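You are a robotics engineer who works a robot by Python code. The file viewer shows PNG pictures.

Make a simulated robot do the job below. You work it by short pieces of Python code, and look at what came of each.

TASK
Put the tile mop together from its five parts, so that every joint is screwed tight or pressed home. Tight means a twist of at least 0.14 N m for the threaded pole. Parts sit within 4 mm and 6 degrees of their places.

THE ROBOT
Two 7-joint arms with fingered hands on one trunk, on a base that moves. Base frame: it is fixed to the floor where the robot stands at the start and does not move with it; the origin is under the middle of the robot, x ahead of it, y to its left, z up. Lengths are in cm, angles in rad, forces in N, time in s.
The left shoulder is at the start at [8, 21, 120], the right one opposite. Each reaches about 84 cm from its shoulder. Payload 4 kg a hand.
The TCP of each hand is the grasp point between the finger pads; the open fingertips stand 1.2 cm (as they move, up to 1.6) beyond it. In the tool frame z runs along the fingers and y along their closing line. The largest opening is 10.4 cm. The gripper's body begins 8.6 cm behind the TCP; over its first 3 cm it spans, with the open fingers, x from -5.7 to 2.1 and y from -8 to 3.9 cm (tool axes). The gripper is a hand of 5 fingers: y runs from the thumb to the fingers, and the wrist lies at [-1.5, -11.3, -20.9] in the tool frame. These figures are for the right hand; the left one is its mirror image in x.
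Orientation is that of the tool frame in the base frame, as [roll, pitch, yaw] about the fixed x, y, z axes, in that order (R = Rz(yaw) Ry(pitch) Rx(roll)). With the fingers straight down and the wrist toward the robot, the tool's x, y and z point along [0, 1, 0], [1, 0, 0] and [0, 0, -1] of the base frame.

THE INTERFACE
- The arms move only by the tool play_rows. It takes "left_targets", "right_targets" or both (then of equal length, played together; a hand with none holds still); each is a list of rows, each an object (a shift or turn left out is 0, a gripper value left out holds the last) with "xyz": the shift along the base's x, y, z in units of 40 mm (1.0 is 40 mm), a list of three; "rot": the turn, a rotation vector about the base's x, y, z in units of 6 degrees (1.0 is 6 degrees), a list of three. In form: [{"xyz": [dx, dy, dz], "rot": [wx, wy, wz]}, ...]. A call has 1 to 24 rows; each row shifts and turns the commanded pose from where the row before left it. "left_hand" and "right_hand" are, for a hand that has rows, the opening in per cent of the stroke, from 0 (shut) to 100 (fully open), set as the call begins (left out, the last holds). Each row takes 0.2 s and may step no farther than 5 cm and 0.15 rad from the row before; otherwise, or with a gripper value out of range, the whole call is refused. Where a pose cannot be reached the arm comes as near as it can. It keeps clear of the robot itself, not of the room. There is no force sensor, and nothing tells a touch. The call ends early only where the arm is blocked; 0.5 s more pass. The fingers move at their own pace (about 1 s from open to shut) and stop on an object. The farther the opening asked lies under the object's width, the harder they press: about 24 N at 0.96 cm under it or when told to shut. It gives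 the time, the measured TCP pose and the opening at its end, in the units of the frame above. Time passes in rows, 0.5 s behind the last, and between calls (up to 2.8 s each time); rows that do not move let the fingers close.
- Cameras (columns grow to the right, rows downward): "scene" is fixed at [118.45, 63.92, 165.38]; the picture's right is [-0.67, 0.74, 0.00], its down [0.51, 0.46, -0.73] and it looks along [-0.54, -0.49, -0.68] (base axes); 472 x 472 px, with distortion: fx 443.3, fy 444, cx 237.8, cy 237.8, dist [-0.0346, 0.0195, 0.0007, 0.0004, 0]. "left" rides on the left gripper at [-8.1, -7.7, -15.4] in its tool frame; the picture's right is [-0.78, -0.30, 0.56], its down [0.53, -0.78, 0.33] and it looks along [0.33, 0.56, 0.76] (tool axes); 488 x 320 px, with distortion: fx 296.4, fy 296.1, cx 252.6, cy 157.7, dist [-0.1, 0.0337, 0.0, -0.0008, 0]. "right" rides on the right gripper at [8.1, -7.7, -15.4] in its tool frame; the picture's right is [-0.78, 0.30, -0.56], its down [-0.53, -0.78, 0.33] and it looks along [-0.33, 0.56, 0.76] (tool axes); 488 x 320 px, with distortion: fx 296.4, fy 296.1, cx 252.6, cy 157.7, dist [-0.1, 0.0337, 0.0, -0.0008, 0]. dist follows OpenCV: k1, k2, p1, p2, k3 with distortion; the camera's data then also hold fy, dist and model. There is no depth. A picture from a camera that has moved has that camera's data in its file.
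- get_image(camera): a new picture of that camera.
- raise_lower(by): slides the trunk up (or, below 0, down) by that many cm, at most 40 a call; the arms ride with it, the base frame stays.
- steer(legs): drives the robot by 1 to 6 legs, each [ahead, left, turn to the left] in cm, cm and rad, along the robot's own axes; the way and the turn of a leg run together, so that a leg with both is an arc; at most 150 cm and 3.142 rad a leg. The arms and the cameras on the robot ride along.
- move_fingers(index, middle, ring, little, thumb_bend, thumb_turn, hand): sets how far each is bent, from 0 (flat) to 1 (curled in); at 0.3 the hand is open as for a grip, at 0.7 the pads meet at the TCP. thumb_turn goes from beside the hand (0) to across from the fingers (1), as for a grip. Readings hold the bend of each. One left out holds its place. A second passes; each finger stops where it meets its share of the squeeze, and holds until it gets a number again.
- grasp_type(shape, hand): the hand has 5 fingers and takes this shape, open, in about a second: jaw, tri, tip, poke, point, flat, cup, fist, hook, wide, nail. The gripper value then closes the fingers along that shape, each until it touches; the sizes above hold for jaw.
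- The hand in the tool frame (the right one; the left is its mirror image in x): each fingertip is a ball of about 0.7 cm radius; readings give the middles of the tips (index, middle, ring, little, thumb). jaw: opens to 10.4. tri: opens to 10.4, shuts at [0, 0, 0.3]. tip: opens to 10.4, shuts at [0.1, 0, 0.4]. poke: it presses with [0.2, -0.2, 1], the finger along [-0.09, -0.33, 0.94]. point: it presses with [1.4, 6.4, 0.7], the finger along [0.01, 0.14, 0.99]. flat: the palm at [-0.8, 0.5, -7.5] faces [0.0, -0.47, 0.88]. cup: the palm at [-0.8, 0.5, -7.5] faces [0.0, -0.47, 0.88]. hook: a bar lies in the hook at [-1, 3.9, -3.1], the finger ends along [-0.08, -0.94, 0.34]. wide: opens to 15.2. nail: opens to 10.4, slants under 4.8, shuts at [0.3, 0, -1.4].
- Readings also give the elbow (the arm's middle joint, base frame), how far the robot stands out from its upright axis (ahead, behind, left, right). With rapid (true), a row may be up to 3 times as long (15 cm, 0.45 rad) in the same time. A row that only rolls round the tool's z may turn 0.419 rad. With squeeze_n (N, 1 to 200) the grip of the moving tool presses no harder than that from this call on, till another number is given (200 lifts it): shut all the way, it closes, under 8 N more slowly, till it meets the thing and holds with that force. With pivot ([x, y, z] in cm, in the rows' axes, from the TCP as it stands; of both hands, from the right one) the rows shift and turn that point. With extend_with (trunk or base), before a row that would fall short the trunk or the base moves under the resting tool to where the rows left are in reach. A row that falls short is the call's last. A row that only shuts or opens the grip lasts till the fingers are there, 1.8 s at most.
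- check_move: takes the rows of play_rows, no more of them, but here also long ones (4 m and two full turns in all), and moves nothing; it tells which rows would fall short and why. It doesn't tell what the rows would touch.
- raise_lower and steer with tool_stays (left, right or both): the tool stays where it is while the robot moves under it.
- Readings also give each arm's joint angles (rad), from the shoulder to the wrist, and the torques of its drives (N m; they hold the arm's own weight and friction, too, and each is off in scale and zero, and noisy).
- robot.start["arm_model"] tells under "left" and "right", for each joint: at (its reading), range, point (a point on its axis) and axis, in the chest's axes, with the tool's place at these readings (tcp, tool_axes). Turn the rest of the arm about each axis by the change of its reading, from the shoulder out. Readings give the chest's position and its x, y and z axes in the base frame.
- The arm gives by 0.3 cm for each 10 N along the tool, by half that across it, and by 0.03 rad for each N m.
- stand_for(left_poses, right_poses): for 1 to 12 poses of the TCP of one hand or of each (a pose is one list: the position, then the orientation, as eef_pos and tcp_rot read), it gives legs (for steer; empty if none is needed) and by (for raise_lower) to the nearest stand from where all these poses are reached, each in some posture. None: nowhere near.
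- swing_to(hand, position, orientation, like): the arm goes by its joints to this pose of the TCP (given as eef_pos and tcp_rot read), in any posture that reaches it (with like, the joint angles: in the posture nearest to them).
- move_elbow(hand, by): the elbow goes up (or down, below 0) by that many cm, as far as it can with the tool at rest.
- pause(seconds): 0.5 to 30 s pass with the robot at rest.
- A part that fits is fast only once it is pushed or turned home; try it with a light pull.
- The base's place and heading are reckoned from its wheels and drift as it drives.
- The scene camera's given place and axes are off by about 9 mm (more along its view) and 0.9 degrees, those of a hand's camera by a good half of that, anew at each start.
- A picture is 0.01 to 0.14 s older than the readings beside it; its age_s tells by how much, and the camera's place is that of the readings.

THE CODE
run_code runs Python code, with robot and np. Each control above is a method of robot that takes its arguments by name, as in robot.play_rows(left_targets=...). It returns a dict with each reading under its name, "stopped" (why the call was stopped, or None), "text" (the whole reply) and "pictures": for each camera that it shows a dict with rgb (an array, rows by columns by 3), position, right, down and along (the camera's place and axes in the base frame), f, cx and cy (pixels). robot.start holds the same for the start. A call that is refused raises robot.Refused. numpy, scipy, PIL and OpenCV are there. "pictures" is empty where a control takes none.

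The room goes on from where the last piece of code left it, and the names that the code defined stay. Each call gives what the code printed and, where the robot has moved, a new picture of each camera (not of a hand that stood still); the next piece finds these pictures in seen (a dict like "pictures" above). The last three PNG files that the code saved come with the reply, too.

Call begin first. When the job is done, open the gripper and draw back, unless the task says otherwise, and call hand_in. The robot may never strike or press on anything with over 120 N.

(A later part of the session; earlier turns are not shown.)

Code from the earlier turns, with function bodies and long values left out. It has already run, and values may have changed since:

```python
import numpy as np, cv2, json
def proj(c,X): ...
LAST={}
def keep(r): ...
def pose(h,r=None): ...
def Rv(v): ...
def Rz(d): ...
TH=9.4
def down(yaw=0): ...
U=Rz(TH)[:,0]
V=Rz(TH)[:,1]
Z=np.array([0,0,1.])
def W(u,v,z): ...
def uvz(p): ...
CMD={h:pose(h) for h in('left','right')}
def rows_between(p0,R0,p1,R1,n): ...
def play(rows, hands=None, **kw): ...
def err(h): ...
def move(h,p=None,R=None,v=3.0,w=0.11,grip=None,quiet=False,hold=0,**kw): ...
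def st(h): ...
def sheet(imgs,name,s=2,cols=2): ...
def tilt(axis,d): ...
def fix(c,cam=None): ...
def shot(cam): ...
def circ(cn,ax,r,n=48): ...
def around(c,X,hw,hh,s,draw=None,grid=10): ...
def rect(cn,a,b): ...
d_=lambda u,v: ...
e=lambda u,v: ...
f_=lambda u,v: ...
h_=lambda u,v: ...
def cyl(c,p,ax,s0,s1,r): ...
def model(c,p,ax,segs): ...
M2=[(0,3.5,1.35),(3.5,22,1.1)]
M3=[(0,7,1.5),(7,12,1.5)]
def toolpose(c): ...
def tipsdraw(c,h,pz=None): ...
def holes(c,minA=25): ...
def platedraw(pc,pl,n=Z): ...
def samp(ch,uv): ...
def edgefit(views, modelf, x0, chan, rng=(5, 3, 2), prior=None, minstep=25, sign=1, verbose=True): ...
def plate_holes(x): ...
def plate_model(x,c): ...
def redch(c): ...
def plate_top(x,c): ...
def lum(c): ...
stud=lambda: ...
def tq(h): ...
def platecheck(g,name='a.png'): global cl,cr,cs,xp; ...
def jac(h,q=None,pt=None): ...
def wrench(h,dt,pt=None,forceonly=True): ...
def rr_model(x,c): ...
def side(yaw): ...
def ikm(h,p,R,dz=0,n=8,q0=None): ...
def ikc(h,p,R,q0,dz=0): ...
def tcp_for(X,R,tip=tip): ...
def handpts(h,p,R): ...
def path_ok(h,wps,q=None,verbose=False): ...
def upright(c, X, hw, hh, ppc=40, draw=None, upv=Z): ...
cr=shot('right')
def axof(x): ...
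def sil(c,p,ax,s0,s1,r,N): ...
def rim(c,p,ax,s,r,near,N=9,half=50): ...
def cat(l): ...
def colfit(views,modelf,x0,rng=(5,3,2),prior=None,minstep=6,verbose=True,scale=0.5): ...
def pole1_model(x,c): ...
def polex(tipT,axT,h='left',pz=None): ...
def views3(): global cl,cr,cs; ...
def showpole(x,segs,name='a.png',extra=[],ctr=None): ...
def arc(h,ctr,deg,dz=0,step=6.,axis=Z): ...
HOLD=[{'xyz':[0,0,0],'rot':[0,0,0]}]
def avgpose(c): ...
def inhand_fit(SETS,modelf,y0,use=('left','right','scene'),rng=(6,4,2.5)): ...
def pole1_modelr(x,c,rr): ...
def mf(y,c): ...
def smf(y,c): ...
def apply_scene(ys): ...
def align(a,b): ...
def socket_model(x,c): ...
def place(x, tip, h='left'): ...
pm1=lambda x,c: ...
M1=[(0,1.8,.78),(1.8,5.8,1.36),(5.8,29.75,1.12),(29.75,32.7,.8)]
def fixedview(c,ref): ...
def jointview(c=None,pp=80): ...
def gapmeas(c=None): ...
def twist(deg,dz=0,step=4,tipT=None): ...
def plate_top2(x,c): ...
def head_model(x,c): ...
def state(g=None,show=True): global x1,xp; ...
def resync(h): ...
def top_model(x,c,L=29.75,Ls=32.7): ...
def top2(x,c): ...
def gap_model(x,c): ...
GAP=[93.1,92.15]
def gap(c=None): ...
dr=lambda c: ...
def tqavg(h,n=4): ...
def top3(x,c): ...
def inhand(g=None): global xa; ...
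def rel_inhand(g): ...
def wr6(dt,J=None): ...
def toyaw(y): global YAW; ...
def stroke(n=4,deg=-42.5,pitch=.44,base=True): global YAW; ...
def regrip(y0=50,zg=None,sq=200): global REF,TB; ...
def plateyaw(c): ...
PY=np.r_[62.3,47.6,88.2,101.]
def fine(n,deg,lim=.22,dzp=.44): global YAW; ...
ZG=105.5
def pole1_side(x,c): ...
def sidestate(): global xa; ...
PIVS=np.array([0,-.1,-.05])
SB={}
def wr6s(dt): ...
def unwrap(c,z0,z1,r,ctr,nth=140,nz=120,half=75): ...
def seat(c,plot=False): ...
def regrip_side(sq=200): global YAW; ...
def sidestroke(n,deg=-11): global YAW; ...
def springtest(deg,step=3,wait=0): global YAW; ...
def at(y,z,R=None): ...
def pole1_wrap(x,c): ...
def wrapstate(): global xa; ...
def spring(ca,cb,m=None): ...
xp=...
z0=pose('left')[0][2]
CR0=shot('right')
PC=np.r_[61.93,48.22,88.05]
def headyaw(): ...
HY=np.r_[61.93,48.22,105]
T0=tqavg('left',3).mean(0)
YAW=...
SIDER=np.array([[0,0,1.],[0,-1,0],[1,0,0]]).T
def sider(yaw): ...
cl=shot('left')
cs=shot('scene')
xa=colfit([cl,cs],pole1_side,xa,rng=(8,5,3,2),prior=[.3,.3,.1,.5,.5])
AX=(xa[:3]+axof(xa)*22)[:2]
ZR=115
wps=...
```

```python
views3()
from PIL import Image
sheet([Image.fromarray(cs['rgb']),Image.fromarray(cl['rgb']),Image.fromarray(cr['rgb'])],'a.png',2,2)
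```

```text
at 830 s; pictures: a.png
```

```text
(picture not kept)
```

```python
print(sidestate(), xa)
ax=axof(xa); ZR=115.
AX=xa[:3]+ax*((ZR-xa[2])/ax[2]); print(AX,uvz(AX))
YR=104
R=sider(YR)
wps=[(W(69,16,112),CMD['right'][1]),(AX-R[:,2]*16,R),(AX,R),(AX,sider(80))]
print(path_ok('right',wps))
print(LAST['right_joint angles'],uvz(np.array(LAST['right_elbow'])),uvz(np.array(LAST['left_elbow'])))
```

```text
[ 0.   -0.71 -0.74] [60.79 48.35 90.1  -0.03  0.16]
[ 60.77  48.42 115.  ] [ 67.86  37.84 115.  ]
 wp [ 69.  16. 112.] [ 0.56  0.71 -1.26  1.78  0.86 -0.95 -0.15] 0.0 elb [ 45.58 -22.74 115.7 ] wr [ 61.39  -0.19 127.76]
 wp [ 71.73  22.32 115.  ] [ 0.2   0.35 -0.66  1.33  1.73 -0.73  0.07] 0.0 elb [ 38.96 -13.88 110.2 ] wr [ 65.79  -0.72 113.5 ]
 wp [ 67.86  37.84 115.  ] [-0.44  0.45 -0.39  1.16  1.7  -0.37  0.04] 0.0 elb [ 41.16  -6.81 111.1 ] wr [ 61.92  14.81 113.5 ]
 wp [ 67.86  37.84 115.  ] [-0.72  0.34 -0.29  1.29  1.86  0.25 -0.2 ] 0.0 elb [ 37.06  -5.99 109.99] wr [ 53.06  19.22 113.5 ]
True
[0.499, 0.639, -1.513, 1.461, 0.784, -0.524, -0.171] [ 45.48 -21.23 114.76] [ 29.32  29.09 108.89]
at 830 s; pictures: none, as the robot has not moved
```

```python
resync('right')
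move('right',W(69,16,112),grip=60,squeeze_n=200)
move('right',AX-R[:,2]*16,R,w=.1)
move('right',AX-R[:,2]*9,R,v=2,hold=2)
views3()
sheet([cs['rgb'],cl['rgb'],cr['rgb']],'a.png',1.5,2)
print(uvz(np.array(LAST['right_elbow'])),LAST['chest position'])
```

```text
right pos [ 65.4   26.93 112.  ] uvz [ 68.92  15.89 112.  ] err [-0.06 -0.12 -0.  ] [-0.04 -0.08 -0.  ] w 6.18 q [ 0.62  0.81 -1.4   1.8   0.89 -0.85 -0.05]
right pos [ 67.22  33.72 115.06] uvz [ 71.82  22.29 115.06] err [ 0.09 -0.02  0.06] [0.   0.33 0.08] w 6.22 q [ 0.42  0.43 -1.01  1.35  1.91 -0.62  0.03]
right pos [ 64.44  40.31 115.02] uvz [ 70.16  29.24 115.02] err [0.09 0.15 0.02] [-0.08  0.07  0.02] w 6.23 q [ 0.2   0.47 -1.    1.31  1.95 -0.42  0.01]
[ 42.43 -15.03 111.89] [20.88, 13.78, 138.93]
at 836 s; pictures: scene, right, a.png
```

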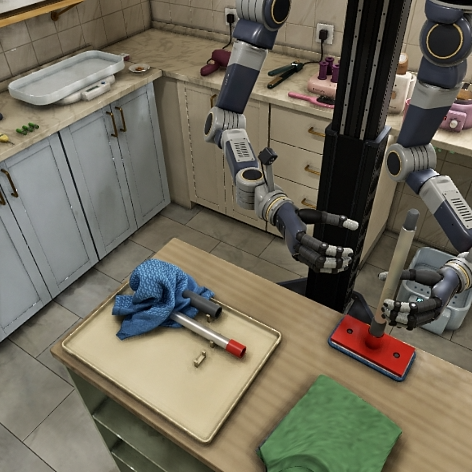

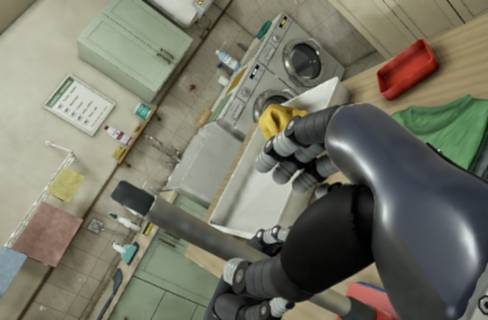

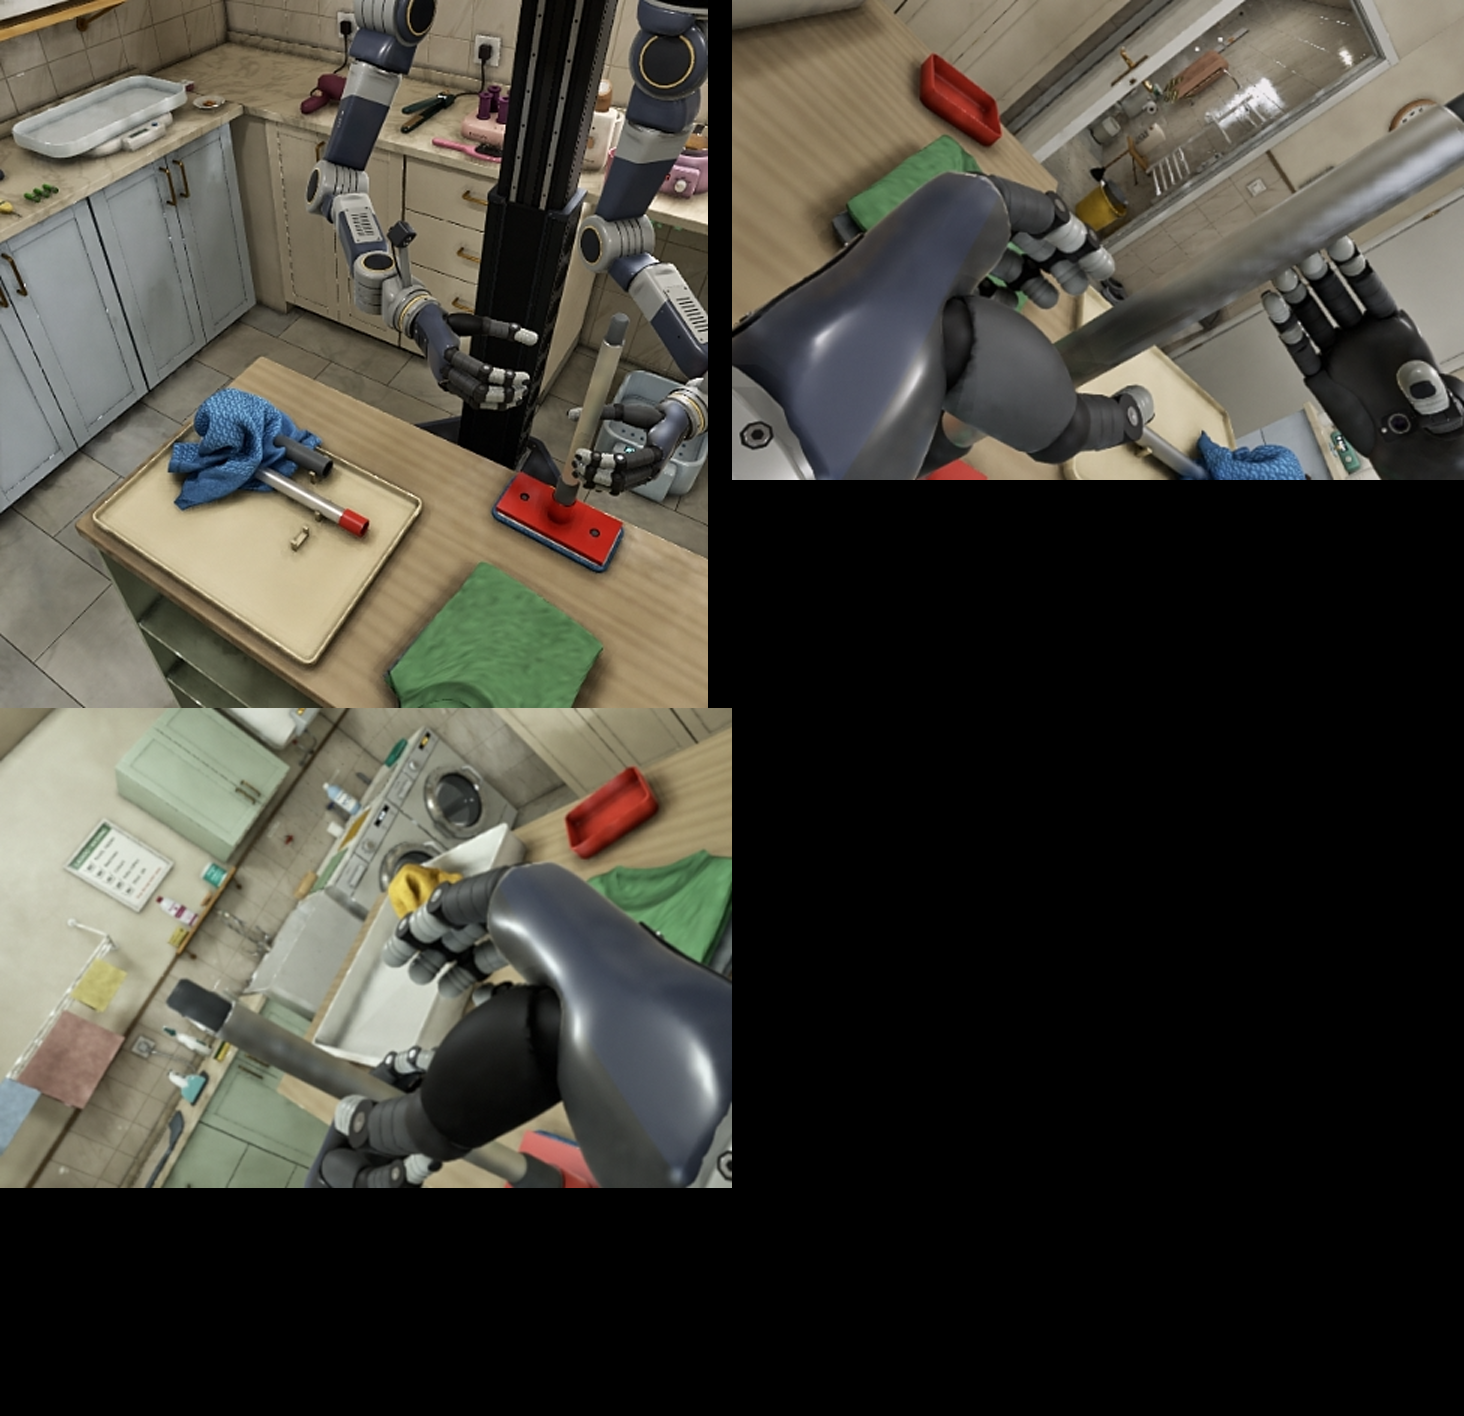

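```python
def pole1_two(x,c):
    p=x[:3];ax=axof(x); s0=ZG-90.6
    if c['cam']=='left': l=[sil(c,p,ax,s0+3,29.3,1.12,30),rim(c,p,ax,29.75,1.12,True),sil(c,p,ax,30.3,31.8,.8,6)]
    elif c['cam']=='right': l=[sil(c,p,ax,26.5,29.3,1.12,14),rim(c,p,ax,29.75,1.12,True),sil(c,p,ax,30.3,32.2,.8,10)]
    else: l=[sil(c,p,ax,2.4,5.0,1.36,12),sil(c,p,ax,s0+5,29.3,1.12,20),sil(c,p,ax,30.3,32.2,.8,8),rim(c,p,ax,29.75,1.12,True,5)]
    return cat(l)
xb=colfit([cl,cr,cs],pole1_two,xa,rng=(6,4,3,2),prior=[.3,.3,.2,1,1]); print(xb)
ax=axof(xb); top=xb[:3]+ax*30
sheet([upright(cr,top,3,5,80),upright(cs,top,3,5,80),upright(cl,top,3,5,80),upright(cr,top,3,5,80,model(cr,xb[:3],ax,M1))],'a.png',1,4)
print(M1,M2,M3)
```

```text
left 50 / 81 0.44; right 46 / 57 0.53; scene 80 / 85 0.19; 
[60.86 48.29 90.07 -0.28  0.27]
[(0, 1.8, 0.78), (1.8, 5.8, 1.36), (5.8, 29.75, 1.12), (29.75, 32.7, 0.8)] [(0, 3.5, 1.35), (3.5, 22, 1.1)] [(0, 7, 1.5), (7, 12, 1.5)]
at 836 s; pictures: a.png
```

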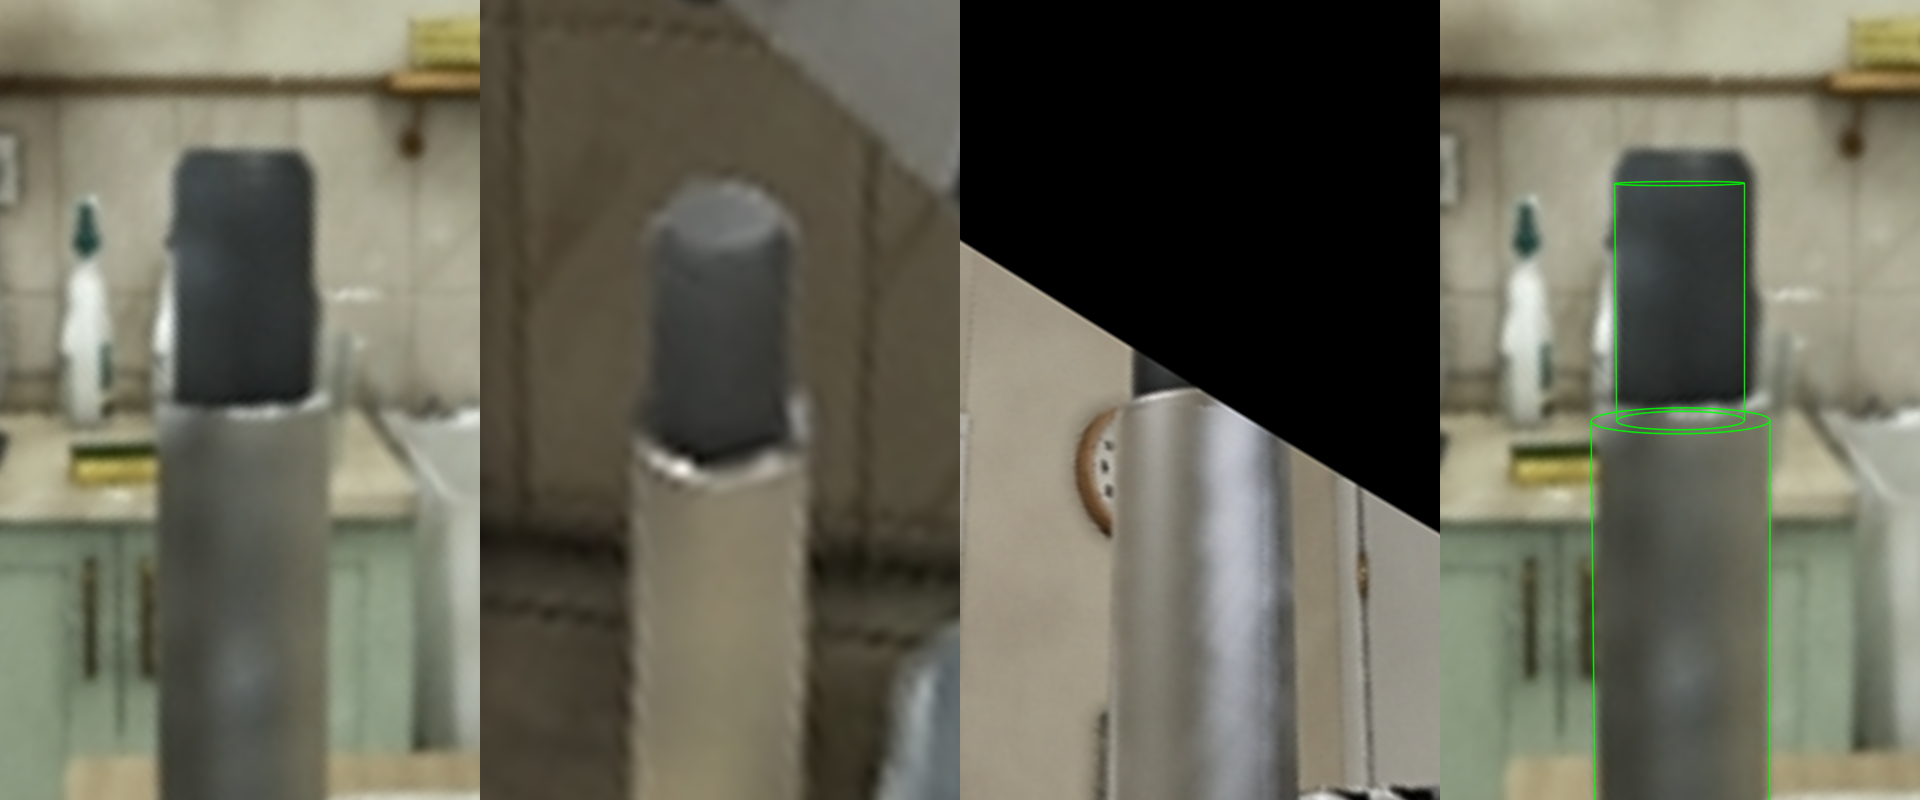

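```python
def onax(x,z): a=axof(x); return x[:3]+a*((z-x[2])/a[2])
def twostate(verbose=False):
    global xb
    views3(); xb=colfit([cl,cr,cs],pole1_two,xb,rng=(6,4,3,2),prior=[.3,.3,.2,1,1],verbose=verbose); o=[]
    for c in (cl,cr):
        p,R=avgpose(c); o.append(R.T@(onax(xb,p[2])-p))
    return o
resync('left'); YAW=-42
move('left',onax(xb,ZG)-side(-64)@np.array(PIVS),side(-64),v=.5,quiet=True)
move('left',onax(xb,ZG)-side(-42)@np.array(PIVS),side(-42),w=.08,hold=2)
resync('right')
move('right',onax(xb,ZR)-R[:,2]*3,R,v=1.5,quiet=True)
move('right',onax(xb,ZR)-R@np.array(PIVS),R,v=.8,hold=2)
print(twostate(True),xb)
```

```text
left pos [ 60.9   48.48 105.58] uvz [ 68.    37.88 105.58] err [0.02 0.06 0.08] [ 0.07 -0.08 -0.23] w 5.21 q [ 1.55 -0.37 -0.52  1.57  1.54 -1.13 -0.36]
right pos [ 60.75  48.53 114.92] uvz [ 67.86  37.96 114.92] err [-0.06  0.04 -0.08] [ 0.01  0.1  -0.03] w 6.23 q [-0.17  0.53 -0.85  1.18  2.05 -0.23 -0.09]
left 59 / 81 0.46; right 57 / 57 0.74; scene 79 / 85 0.26; 
[array([-0.  , -0.2 , -0.02]), array([-0.  , -0.08, -0.13])] [60.73 48.26 90.32 -0.1   0.32]
at 842 s; pictures: scene, right, left
```

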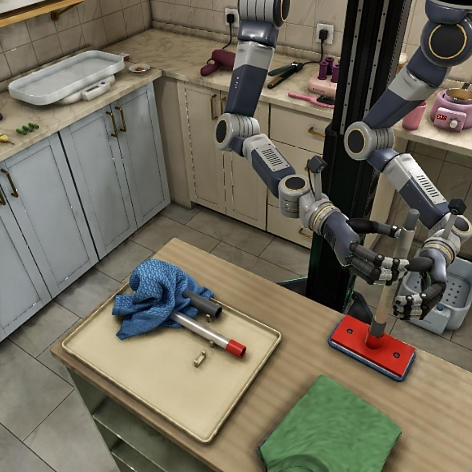

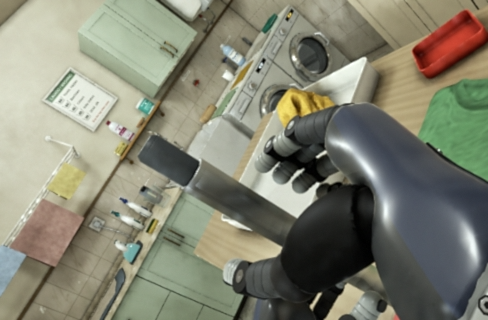

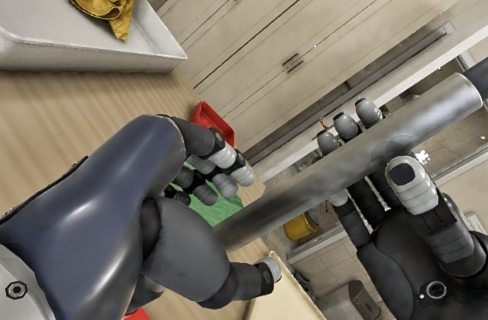

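```python
def tq2(n=4):
    T={'left':[],'right':[]}
    for i in range(n):
        keep(robot.pause(seconds=.5))
        for h in T: T[h].append(tq(h))
    return {h:np.mean(T[h],0) for h in T}
B2=tq2(5)
def F2(n=3,B=None):
    B=B2 if B is None else B; T=tq2(n); return {h:wrench(h,T[h]-B[h]).round(1) for h in T}
print(headyaw())
r=move('left',grip=0,hold=5,squeeze_n=200,quiet=True); print(r['left_grip_width'],twostate(),xb)
r=move('right',grip=0,hold=5,squeeze_n=200,quiet=True); print(r['right_grip_width'],twostate(),xb)
print(F2()); st('left'); st('right'); print(LAST['left_fingertips'],LAST['right_fingertips'])
```

```text
[60.77 48.32 95.68]
1.27 [array([-0.  , -0.08,  0.06]), array([-0.  , -0.06, -0.11])] [61.06 48.32 90.38 -0.87  0.21]
1.59 [array([-0.  , -0.09,  0.09]), array([ 0.  , -0.04, -0.14])] [60.99 48.34 90.38 -0.65  0.17]
{'left': array([ 1.1,  1.2, -0.4]), 'right': array([-1.3, -2.6,  1.5])}
left pos [ 60.87  48.46 105.59] uvz [ 67.97  37.87 105.59] err [-0.01  0.04  0.09] [ 0.32 -0.09 -0.17] w 1.22 q [ 1.55 -0.37 -0.52  1.57  1.54 -1.13 -0.36]
right pos [ 60.71  48.57 114.94] uvz [ 67.83  38.   114.94] err [-0.1   0.08 -0.06] [ 0.16 -0.36 -0.09] w 1.58 q [-0.17  0.53 -0.86  1.18  2.12 -0.23 -0.17]
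[[-0.58, 1.11, 0.38], [1.13, 1.18, 0.39], [2.75, 1.27, 0.03], [4.09, 0.93, -1.24], [0.01, -1.79, 0.32]] [[0.58, 1.29, 0.41], [-1.08, 1.35, 0.42], [-2.7, 1.43, -0.01], [-4.29, 4.02, -1.18], [-0.01, -1.61, 0.19]]
at 852 s; pictures: scene, right, left
```

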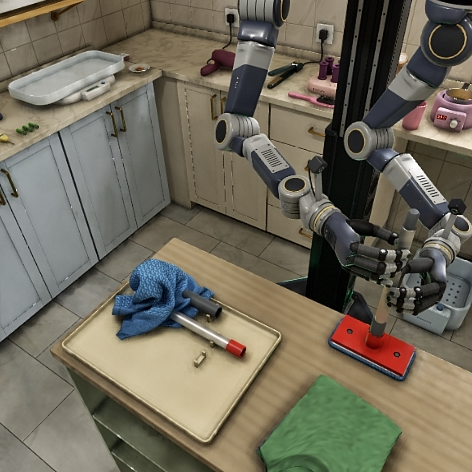

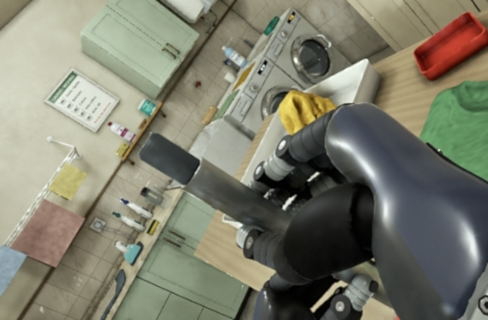

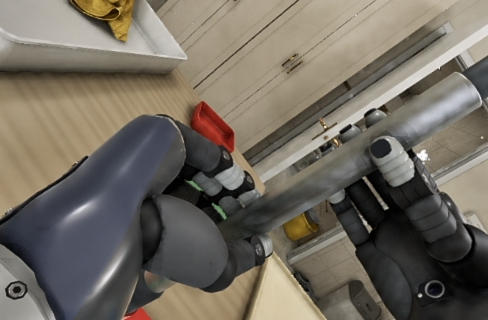

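```python
def both(d,v=.5,hold=2,quiet=True):
    d=np.array(d,float); n=max(1,int(np.ceil(np.linalg.norm(d)/v)))
    rows=[{'xyz':list(map(float,d/n/4))}]*n+[{'xyz':[0,0,0]}]*hold
    return play({'left':rows,'right':rows})
both([0,0,.8],.3)
print('lifted',F2(2),twostate(),xb)
both(2.7*U-1.5*V,.5)
print('moved',F2(2),twostate(),xb)
both([0,0,-.8],.2)
HY[:2]+= (2.7*U-1.5*V)[:2]
print('down',F2(2),twostate(),xb,headyaw())
```

```text
lifted {'left': array([ 1.8,  2.1, -0.3]), 'right': array([-1.6, -2.9,  2.9])} [array([-0.  , -0.22, -0.04]), array([ 0.  , -0.09, -0.11])] [61.03 48.38 90.67 -0.91 -0.23]
moved {'left': array([ 1.4,  1. , -0.6]), 'right': array([-0.7, -1.1,  3.4])} [array([-0.  , -0.96, -3.21]), array([ 0.01, -2.44,  1.81])] [60.58 48.65 91.13  0.4  -1.32]
down {'left': array([ 1.1,  1.6, -1.8]), 'right': array([-1. , -2. ,  4.7])} [array([ 0.  , -1.16, -2.97]), array([ 0.02, -2.53,  1.68])] [60.43 48.   91.06  0.85 -0.12] [63.74 47.4  96.44]
at 859 s; pictures: scene, right, left
```

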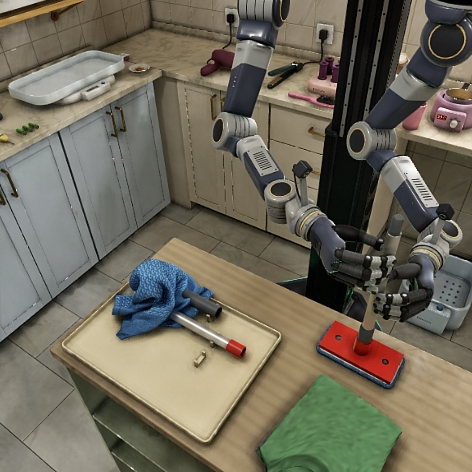

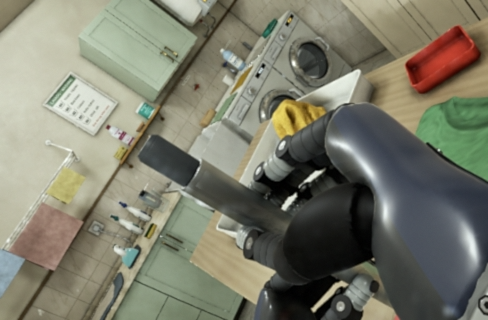

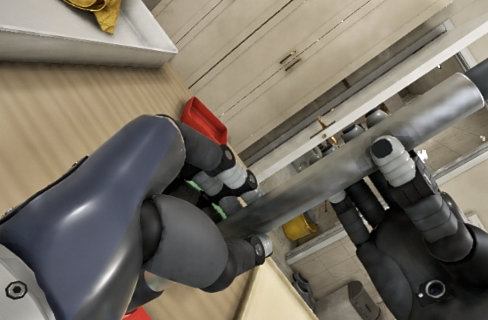

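```python
xb=np.array([63.75,47.3,90.3,-.3,.2]); print(twostate(True),xb,headyaw())
B3=tq2(4)
for i in range(4):
    both([0,0,-.15],.15); print(i,F2(2,B3),pose('left')[0],pose('right')[0])
print(twostate(True),xb,headyaw())
```

```text
left 61 / 81 0.51; right 47 / 57 0.61; scene 76 / 85 0.43; 
[array([-0.  , -0.25, -0.07]), array([ 0.  , -0.24, -0.23])] [63.47 47.24 90.33  0.42 -0.3 ] [63.74 47.4  96.44]
0 {'left': array([-0.3, -1.2, -3.1]), 'right': array([-0.3, -1. , -2.6])} [ 63.83  47.53 105.6 ] [ 63.81  47.37 115.06]
1 {'left': array([-0.2,  0.2, -5.8]), 'right': array([-1.5, -2.3, -4.4])} [ 63.83  47.44 105.54] [ 63.63  47.43 115.05]
2 {'left': array([-0.8, -0.2, -9. ]), 'right': array([-0.4, -1.9, -6. ])} [ 63.82  47.42 105.53] [ 63.66  47.41 115.02]
3 {'left': array([ -1.1,  -0.6, -11.4]), 'right': array([-0.7, -1.6, -7.9])} [ 63.72  47.28 105.68] [ 63.64  47.41 115.03]
left 58 / 81 0.54; right 49 / 57 0.25; scene 79 / 85 0.5; 
[array([-0.  , -0.19, -0.14]), array([ 0.  , -0.12, -0.16])] [63.47 47.21 90.39  0.23  0.13] [63.69 47.27 96.63]
at 868 s; pictures: scene
```

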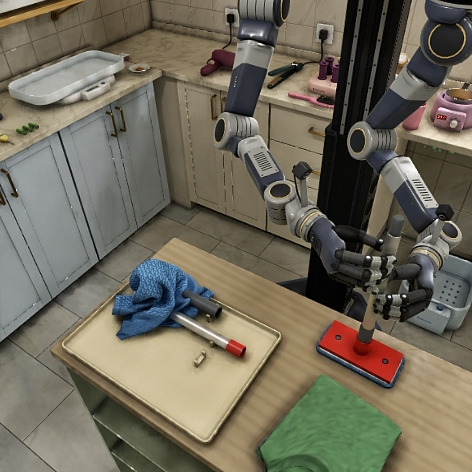

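```python
def twist2(deg,dz=0,step=3,off=(0,-.15,-.12)):
    rows={}
    for h in ('left','right'):
        ctr=CMD[h][0]+CMD[h][1]@np.array(off); rows[h]=arc(h,ctr,deg,dz=dz,step=step)+HOLD
    return play(rows)
PICS=[]
for i in range(3):
    twist2(-6,dz=-.04); s=twostate(); PICS.append((cl,cr,cs))
    print(i,'head',headyaw(),'inhand',s,xb,'w',LAST['left_grip_width'],LAST['right_grip_width'],'err',err('left')[1],err('right')[1])
```

```text
0 head [63.67 47.31 96.65] inhand [array([-0.01, -0.33, -0.21]), array([ 0.  , -0.13, -0.18])] [63.31 47.15 90.41  0.49  0.18] w 1.18 1.57 err [ 0.24 -0.87  0.21] [ 0.44 -0.35  0.06]
1 head [63.66 47.29 96.52] inhand [array([-0.01, -0.46, -0.35]), array([ 0.  , -0.24, -0.34])] [63.49 47.17 90.43 -0.31 -0.15] w 1.18 1.55 err [ 0.01 -0.73  0.2 ] [ 0.55 -0.39  0.51]
2 head [63.65 47.25 96.36] inhand [array([-0.  , -0.17, -0.18]), array([ 0.  , -0.07, -0.42])] [63.72 47.27 90.46 -0.35 -0.25] w 1.15 1.57 err [ 0.07 -0.73  0.07] [ 0.04 -0.56  0.6 ]
at 871 s; pictures: scene, right, left
```

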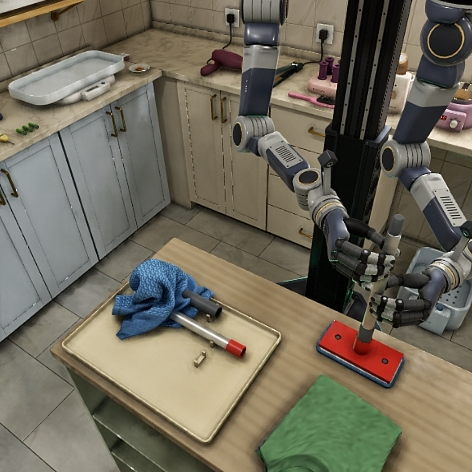

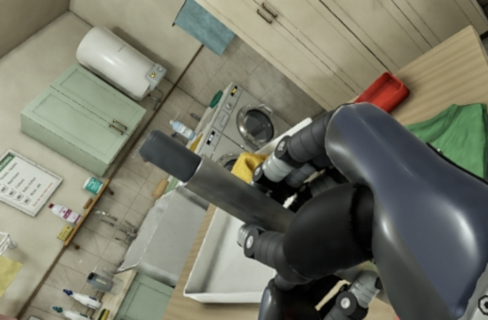

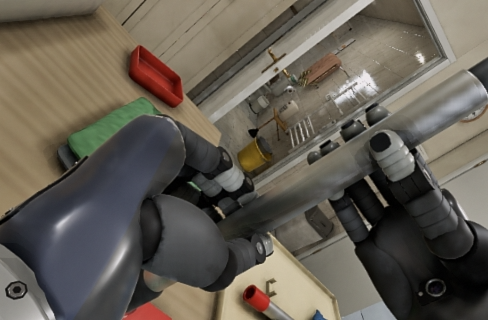

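```python
for i in range(2):
    twist2(-5,dz=-.03,step=2.5); s=twostate(); PICS.append((cl,cr,cs))
    print(i,'head',headyaw(),'inhand',s,xb,'w',LAST['left_grip_width'],LAST['right_grip_width'],'err',err('left')[1],err('right')[1])
TA=tq2(6); st('left'); st('right')
top=onax(xb,120.5)
sheet([upright(p_[1],top,2,4,95) for p_ in PICS],'a.png',1,5)
```

```text
0 head [63.63 47.24 96.23] inhand [array([-0.  , -0.41, -0.4 ]), array([ 0.  , -0.14, -0.64])] [63.46 47.16 90.41  0.05 -0.15] w 1.15 1.56 err [ 0.18 -0.41 -0.15] [ 0.05 -0.56  0.45]
1 head [63.62 47.17 95.96] inhand [array([-0.  , -0.24, -0.53]), array([ 0.  , -0.05, -0.62])] [63.53 47.14 90.43  0.03 -0.04] w 1.06 1.47 err [-0.03 -0.27 -0.08] [ 0.12 -0.61  0.63]
left pos [ 64.    46.75 105.23] uvz [ 70.78  35.67 105.23] err [ 0.2  -0.54  0.51] [ 0.19 -0.65 -0.19] w 1.06 q [ 1.41  0.11 -0.76  1.24  1.74 -1.26 -0.27]
right pos [ 63.62  47.66 114.78] uvz [ 70.55  36.63 114.78] err [-0.17  0.27  0.56] [ 0.1  -0.67  0.63] w 1.47 q [-0.8   0.35 -0.14  1.26  1.73  0.24 -0.12]
at 876 s; pictures: scene, right, left, a.png
```

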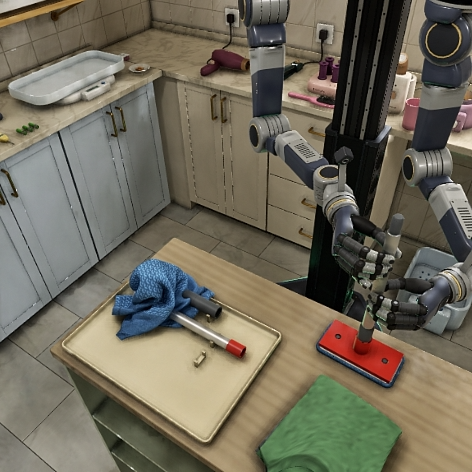

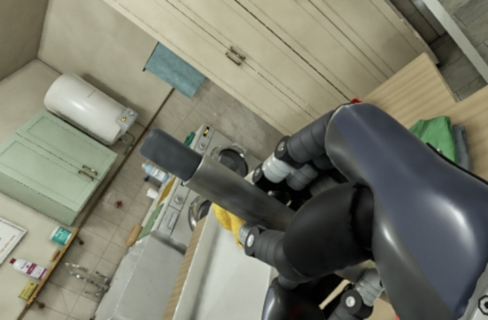

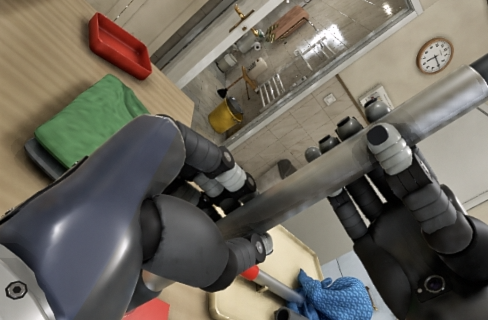

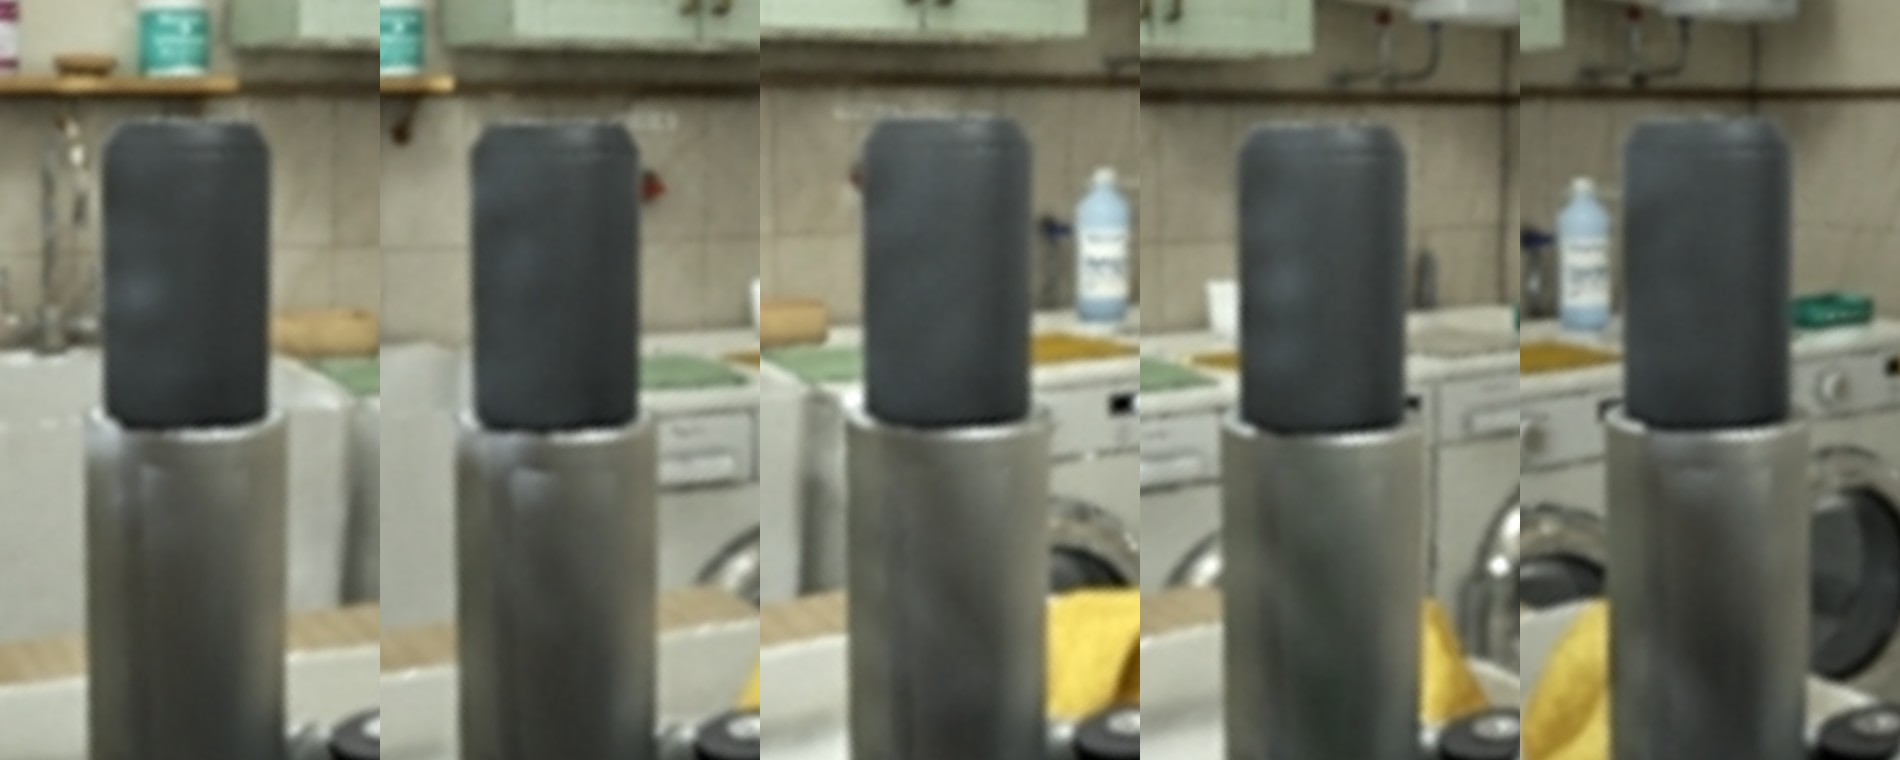

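```python
for i in range(4):
    both([0,0,.14],.14,hold=1); T=tq2(2); print(i,{h:wrench(h,T[h]-TA[h]).round(1) for h in T},headyaw())
print(twostate(),xb)
```

```text
0 {'left': array([ 2.5, -0. ,  1.9]), 'right': array([-0. ,  0.9,  3.3])} [63.54 47.18 95.72]
1 {'left': array([2.6, 0.3, 4.1]), 'right': array([-0.6, -0.1,  5. ])} [63.55 47.13 95.49]
2 {'left': array([2.1, 1.3, 6.3]), 'right': array([0.5, 1.3, 6.6])} [63.54 47.14 95.34]
3 {'left': array([2.2, 1.8, 7.8]), 'right': array([0.3, 1.4, 8.3])} [63.46 47.2  95.82]
[array([-0.  , -0.24, -0.5 ]), array([-0.  , -0.02, -0.65])] [63.5  47.14 90.47 -0.06 -0.41]
at 882 s; pictures: scene
```

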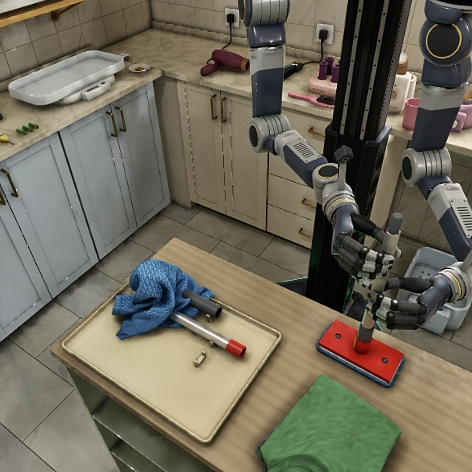

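```python
def regrip(h,yaw,z,g=52):
    S=side if h=='left' else sider; k=0 if h=='left' else 1
    move(h,grip=g,hold=3,quiet=True); keep(robot.pause(seconds=.5)); resync(h); twostate()
    move(h,onax(xb,z)-S(yaw)@np.array(PIVS),S(yaw),v=.3,w=.08,hold=2,quiet=True)
    for i in range(2):
        a=twostate()[k]; d=(a-PIVS)*[0,1,1]
        if np.linalg.norm(d)<.13: break
        move(h,CMD[h][0]+CMD[h][1]@d*.75,v=.3,hold=1,quiet=True)
    T0=tqavg(h,4).mean(0)
    r=move(h,grip=0,hold=5,squeeze_n=200,quiet=True); print(h,a,twostate()[k],r[h+'_grip_width'],xb)
    return T0
B4={}
B4['right']=regrip('right',104,115)
B4['left']=regrip('left',-42,105.5)
print(F2(3,B4),headyaw()); st('left'); st('right')
```

```text
right [ 0.   -0.07 -0.09] [ 0.   -0.2   0.16] 1.55 [62.55 47.58 90.72  1.19 -1.13]
left [-0.   -0.05 -0.01] [ 0.    0.03 -0.22] 2.16 [62.28 47.71 90.79  1.63 -1.82]
{'left': array([-0.5,  1.5,  0.8]), 'right': array([ 0.2, -1.4,  0.1])} [63.07 47.9  92.03]
left pos [ 62.87  47.16 105.58] uvz [ 69.73  36.26 105.58] err [ 0.   -0.    0.08] [ 0.49 -0.27 -0.  ] w 2.13 q [ 1.56 -0.39 -0.59  1.56  1.55 -1.05 -0.39]
right pos [ 63.37  47.14 114.94] uvz [ 70.22  36.16 114.94] err [ 0.01  0.1  -0.06] [ 0.26 -0.09 -0.15] w 1.41 q [-0.05  0.61 -1.03  1.14  2.44 -0.24 -0.36]
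at 906 s; pictures: scene, right, left
```

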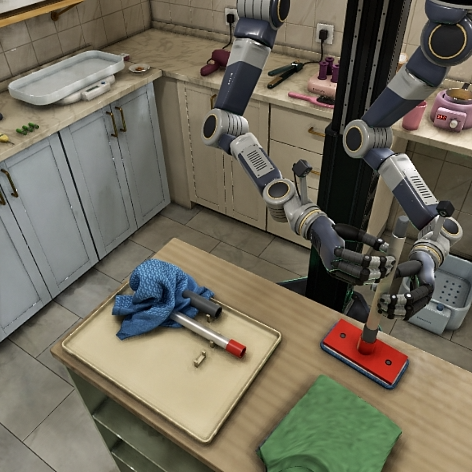

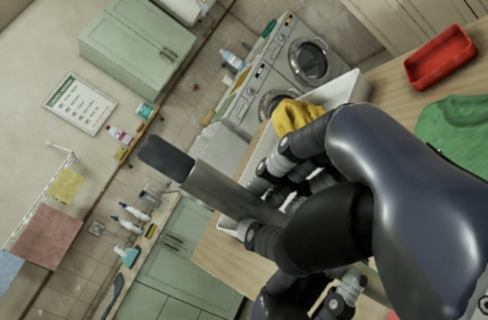

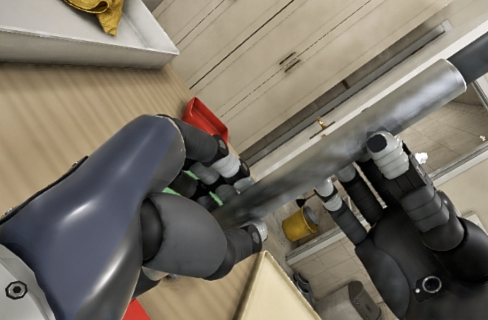

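```python
def rigid2(ctr,w,d=(0,0,0),n=4,hands=('left','right')):
    Rr=Rv(np.array(w)); rows={}
    for h in hands:
        p,R_=CMD[h]; rows[h]=rows_between(p,R_,ctr+Rr@(p-ctr)+np.array(d),Rr@R_,n)+HOLD
    return play(rows)
print(twostate(True),xb)
ax=axof(xb); rigid2(onax(xb,110),np.cross(ax,Z))
xb=np.r_[onax(xb,110)[:2],xb[2],0,0]
print(twostate(True),xb); print(twostate(True),xb)
HY[:2]=xb[:2]; print(headyaw())
B4b=tq2(3)
for i in range(4):
    both([0,0,-.12],.12,hold=1); f=F2(2,B4b); twostate(); print(i,f,xb)
    if f['left'][2]+f['right'][2]<-5: break
```

```text
left 30 / 81 0.75; right 51 / 57 0.34; scene 65 / 85 0.69; 
[array([ 0.  ,  0.1 , -0.18]), array([ 0.  , -0.35, -0.04])] [62.31 47.75 90.66  1.79 -1.78]
left 28 / 81 0.96; right 50 / 57 0.32; scene 68 / 85 0.79; 
[array([-0.01, -0.08, -0.25]), array([ 0.  , -0.35, -0.09])] [62.41 47.67 90.9   1.09 -1.45]
left 27 / 81 0.9; right 50 / 57 0.34; scene 68 / 85 0.81; 
[array([-0.01, -0.08, -0.27]), array([ 0.  , -0.35, -0.07])] [62.37 47.67 90.89  1.17 -1.42]
[63.22 47.81 92.83]
0 {'left': array([-1.1, -0.1, -2.5]), 'right': array([ 1. ,  2. , -1.7])} [62.46 47.69 90.76  1.34 -1.67]
1 {'left': array([-1.2, -0.6, -3.1]), 'right': array([ 0.6,  2.9, -4.3])} [62.42 47.65 90.56  1.16 -1.5 ]
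at 911 s; pictures: scene
```

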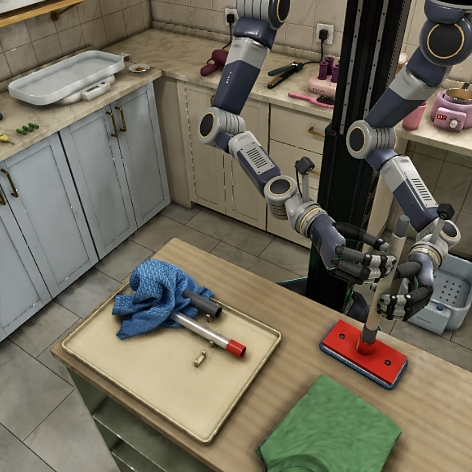

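```python
M1=[(0,1.8,.78),(1.8,5.8,1.36),(5.8,29.75,1.1),(29.75,32.95,.86)]
twostate(True); print(xb)
p=xb[:3]; ax=axof(xb)
sheet([upright(cs,p+ax*13,12,17,26,model(cs,p,ax,M1)),upright(cl,p+ax*23,6,11,40,model(cl,p,ax,M1)),upright(cr,p+ax*27,5,8,55,model(cr,p,ax,M1))],'a.png',1,3)
```

```text
left 21 / 81 0.65; right 44 / 57 0.36; scene 66 / 85 0.55; 
[62.54 47.68 90.53  0.93 -1.35]
at 911 s; pictures: a.png
```

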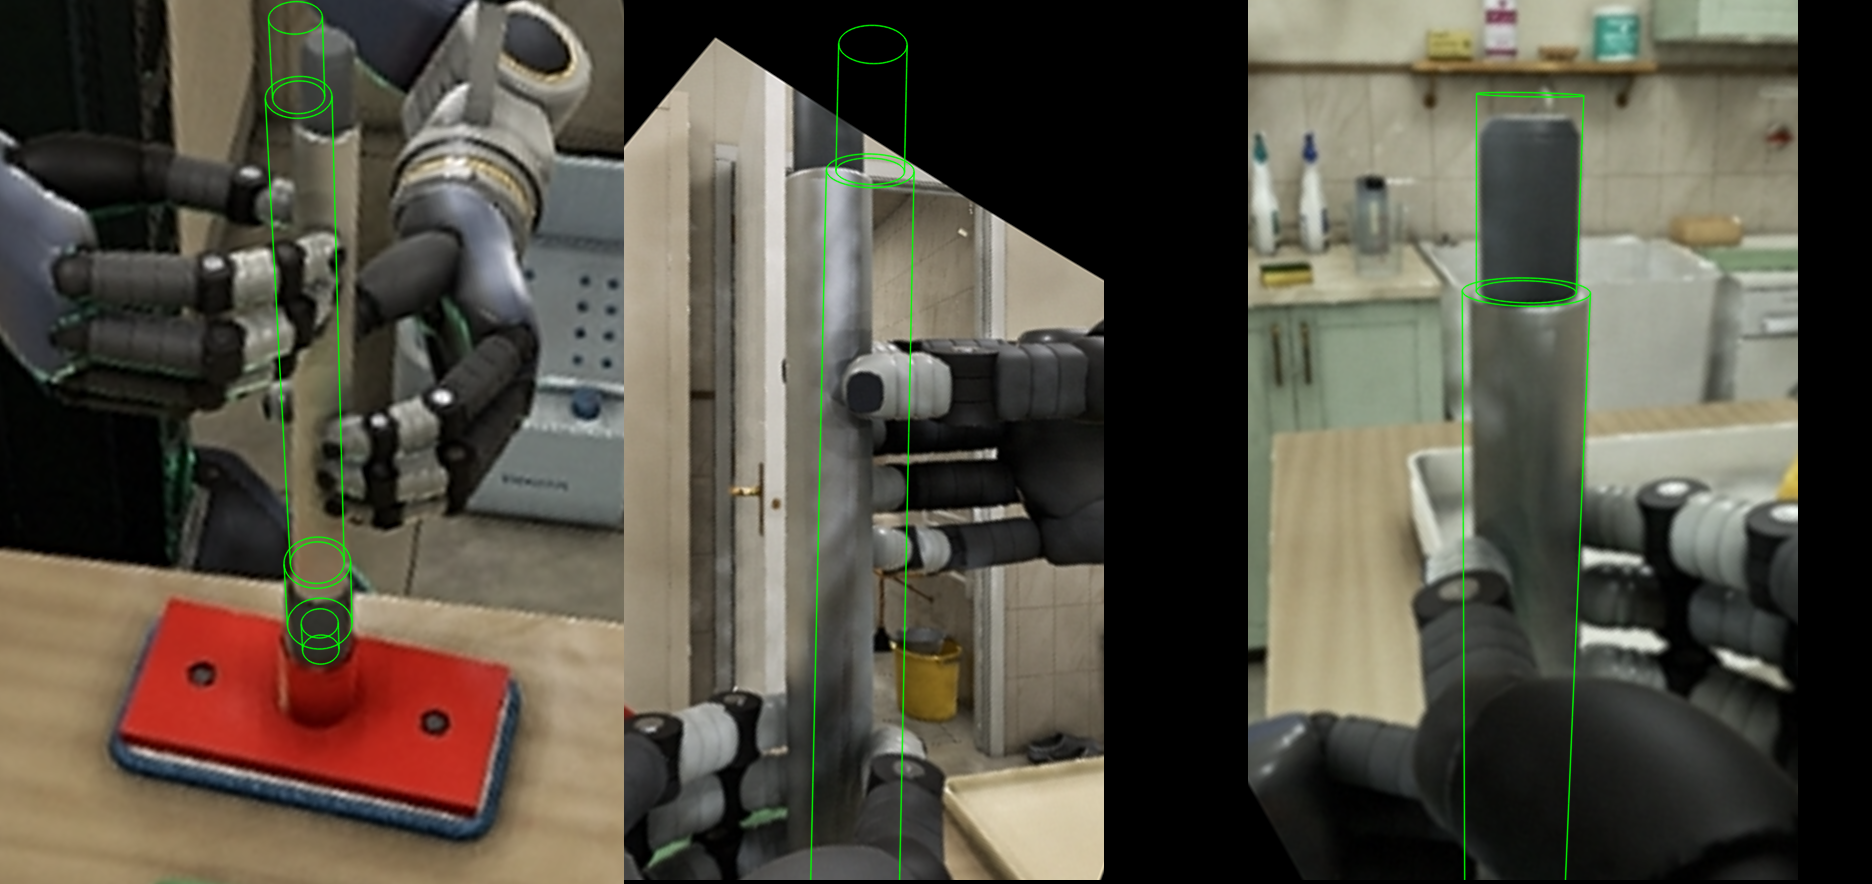

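```python
def escore(views,modelf,x):
    tot=0
    for c in views:
        X,Xo=modelf(x,c); uv=proj(c,X); n=proj(c,Xo)-uv; n/=np.linalg.norm(n,axis=1,keepdims=True)+1e-9
        if 'sm' not in c: c['sm']=cv2.GaussianBlur(c['rgb'].astype(np.float32),(0,0),.7)
        H,Wd=c['rgb'].shape[:2]; ok=(uv[:,0]>2)&(uv[:,1]>2)&(uv[:,0]<Wd-3)&(uv[:,1]<H-3)
        pp=np.stack([uv-1.2*n,uv+1.2*n],1); g=np.sqrt(sum(np.diff(samp(c['sm'][...,j],pp),axis=1)[:,0]**2 for j in range(3))/3)
        tot+=(np.minimum(g,35)*ok).sum()/len(g)
    return tot
def pole1_two(x,c):
    p=x[:3];ax=axof(x); s0=ZG-90.6
    if c['cam']=='left': l=[sil(c,p,ax,s0+3,29.3,1.1,30),rim(c,p,ax,29.75,1.1,True),sil(c,p,ax,30.3,31.8,.86,6)]
    elif c['cam']=='right': l=[sil(c,p,ax,26.5,29.3,1.1,10),rim(c,p,ax,29.75,.88,True),sil(c,p,ax,30.3,32.2,.86,14),rim(c,p,ax,32.95,.7,False,7)]
    else: l=[sil(c,p,ax,2.4,5.0,1.36,12),sil(c,p,ax,25,29.3,1.1,10),sil(c,p,ax,30.3,32.2,.86,8),rim(c,p,ax,29.85,.9,True,7),rim(c,p,ax,1.8,1.36,True,9)]
    return cat(l)
def robustfit(views,modelf,x0,sig,prior,N=1500,K=6,seed=0,verbose=False):
    rng_=np.random.default_rng(seed); x0=np.array(x0,float)
    C=x0+rng_.normal(size=(N,len(x0)))*np.array(sig); C[0]=x0
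    S=np.array([escore(views,modelf,x) for x in C]); o=[]
    for k in list(np.argsort(-S)[:K])+[0]:
        x=colfit(views,modelf,C[k],rng=(5,3,2),prior=prior,verbose=False); o.append((escore(views,modelf,x),x))
    o.sort(key=lambda t:-t[0])
    if verbose:
        for s_,x in o: print(round(s_,1),x)
    return o[0][1]
xb=robustfit([cl,cr,cs],pole1_two,[63.1,47.9,90.3,0,0],[.4,.4,.15,1,1],[1,1,.5,3,3],verbose=True)
def show3(x,segs,s=(13,23,27),name='a.png'):
    p=x[:3]; ax=axof(x)
    sheet([upright(cs,p+ax*s[0],12,17,26,model(cs,p,ax,segs)),upright(cl,p+ax*s[1],6,11,40,model(cl,p,ax,segs)),upright(cr,p+ax*s[2],5,8,55,model(cr,p,ax,segs))],name,1,3)
show3(xb,M1)
for c in (cl,cr):
    p,R_=avgpose(c); print(R_.T@(onax(xb,p[2])-p))
```

```text
86.9 [63.34 47.88 90.21 -0.37  0.28]
86.9 [63.35 47.88 90.21 -0.37  0.28]
86.9 [63.35 47.88 90.21 -0.37  0.28]
86.9 [63.35 47.88 90.21 -0.38  0.28]
86.9 [63.35 47.88 90.21 -0.38  0.28]
86.9 [63.35 47.88 90.22 -0.38  0.27]
85.2 [63.29 47.88 90.08 -0.26  0.29]
[-0.01  0.79 -0.19]
[0.02 0.37 0.83]
at 911 s; pictures: a.png
```

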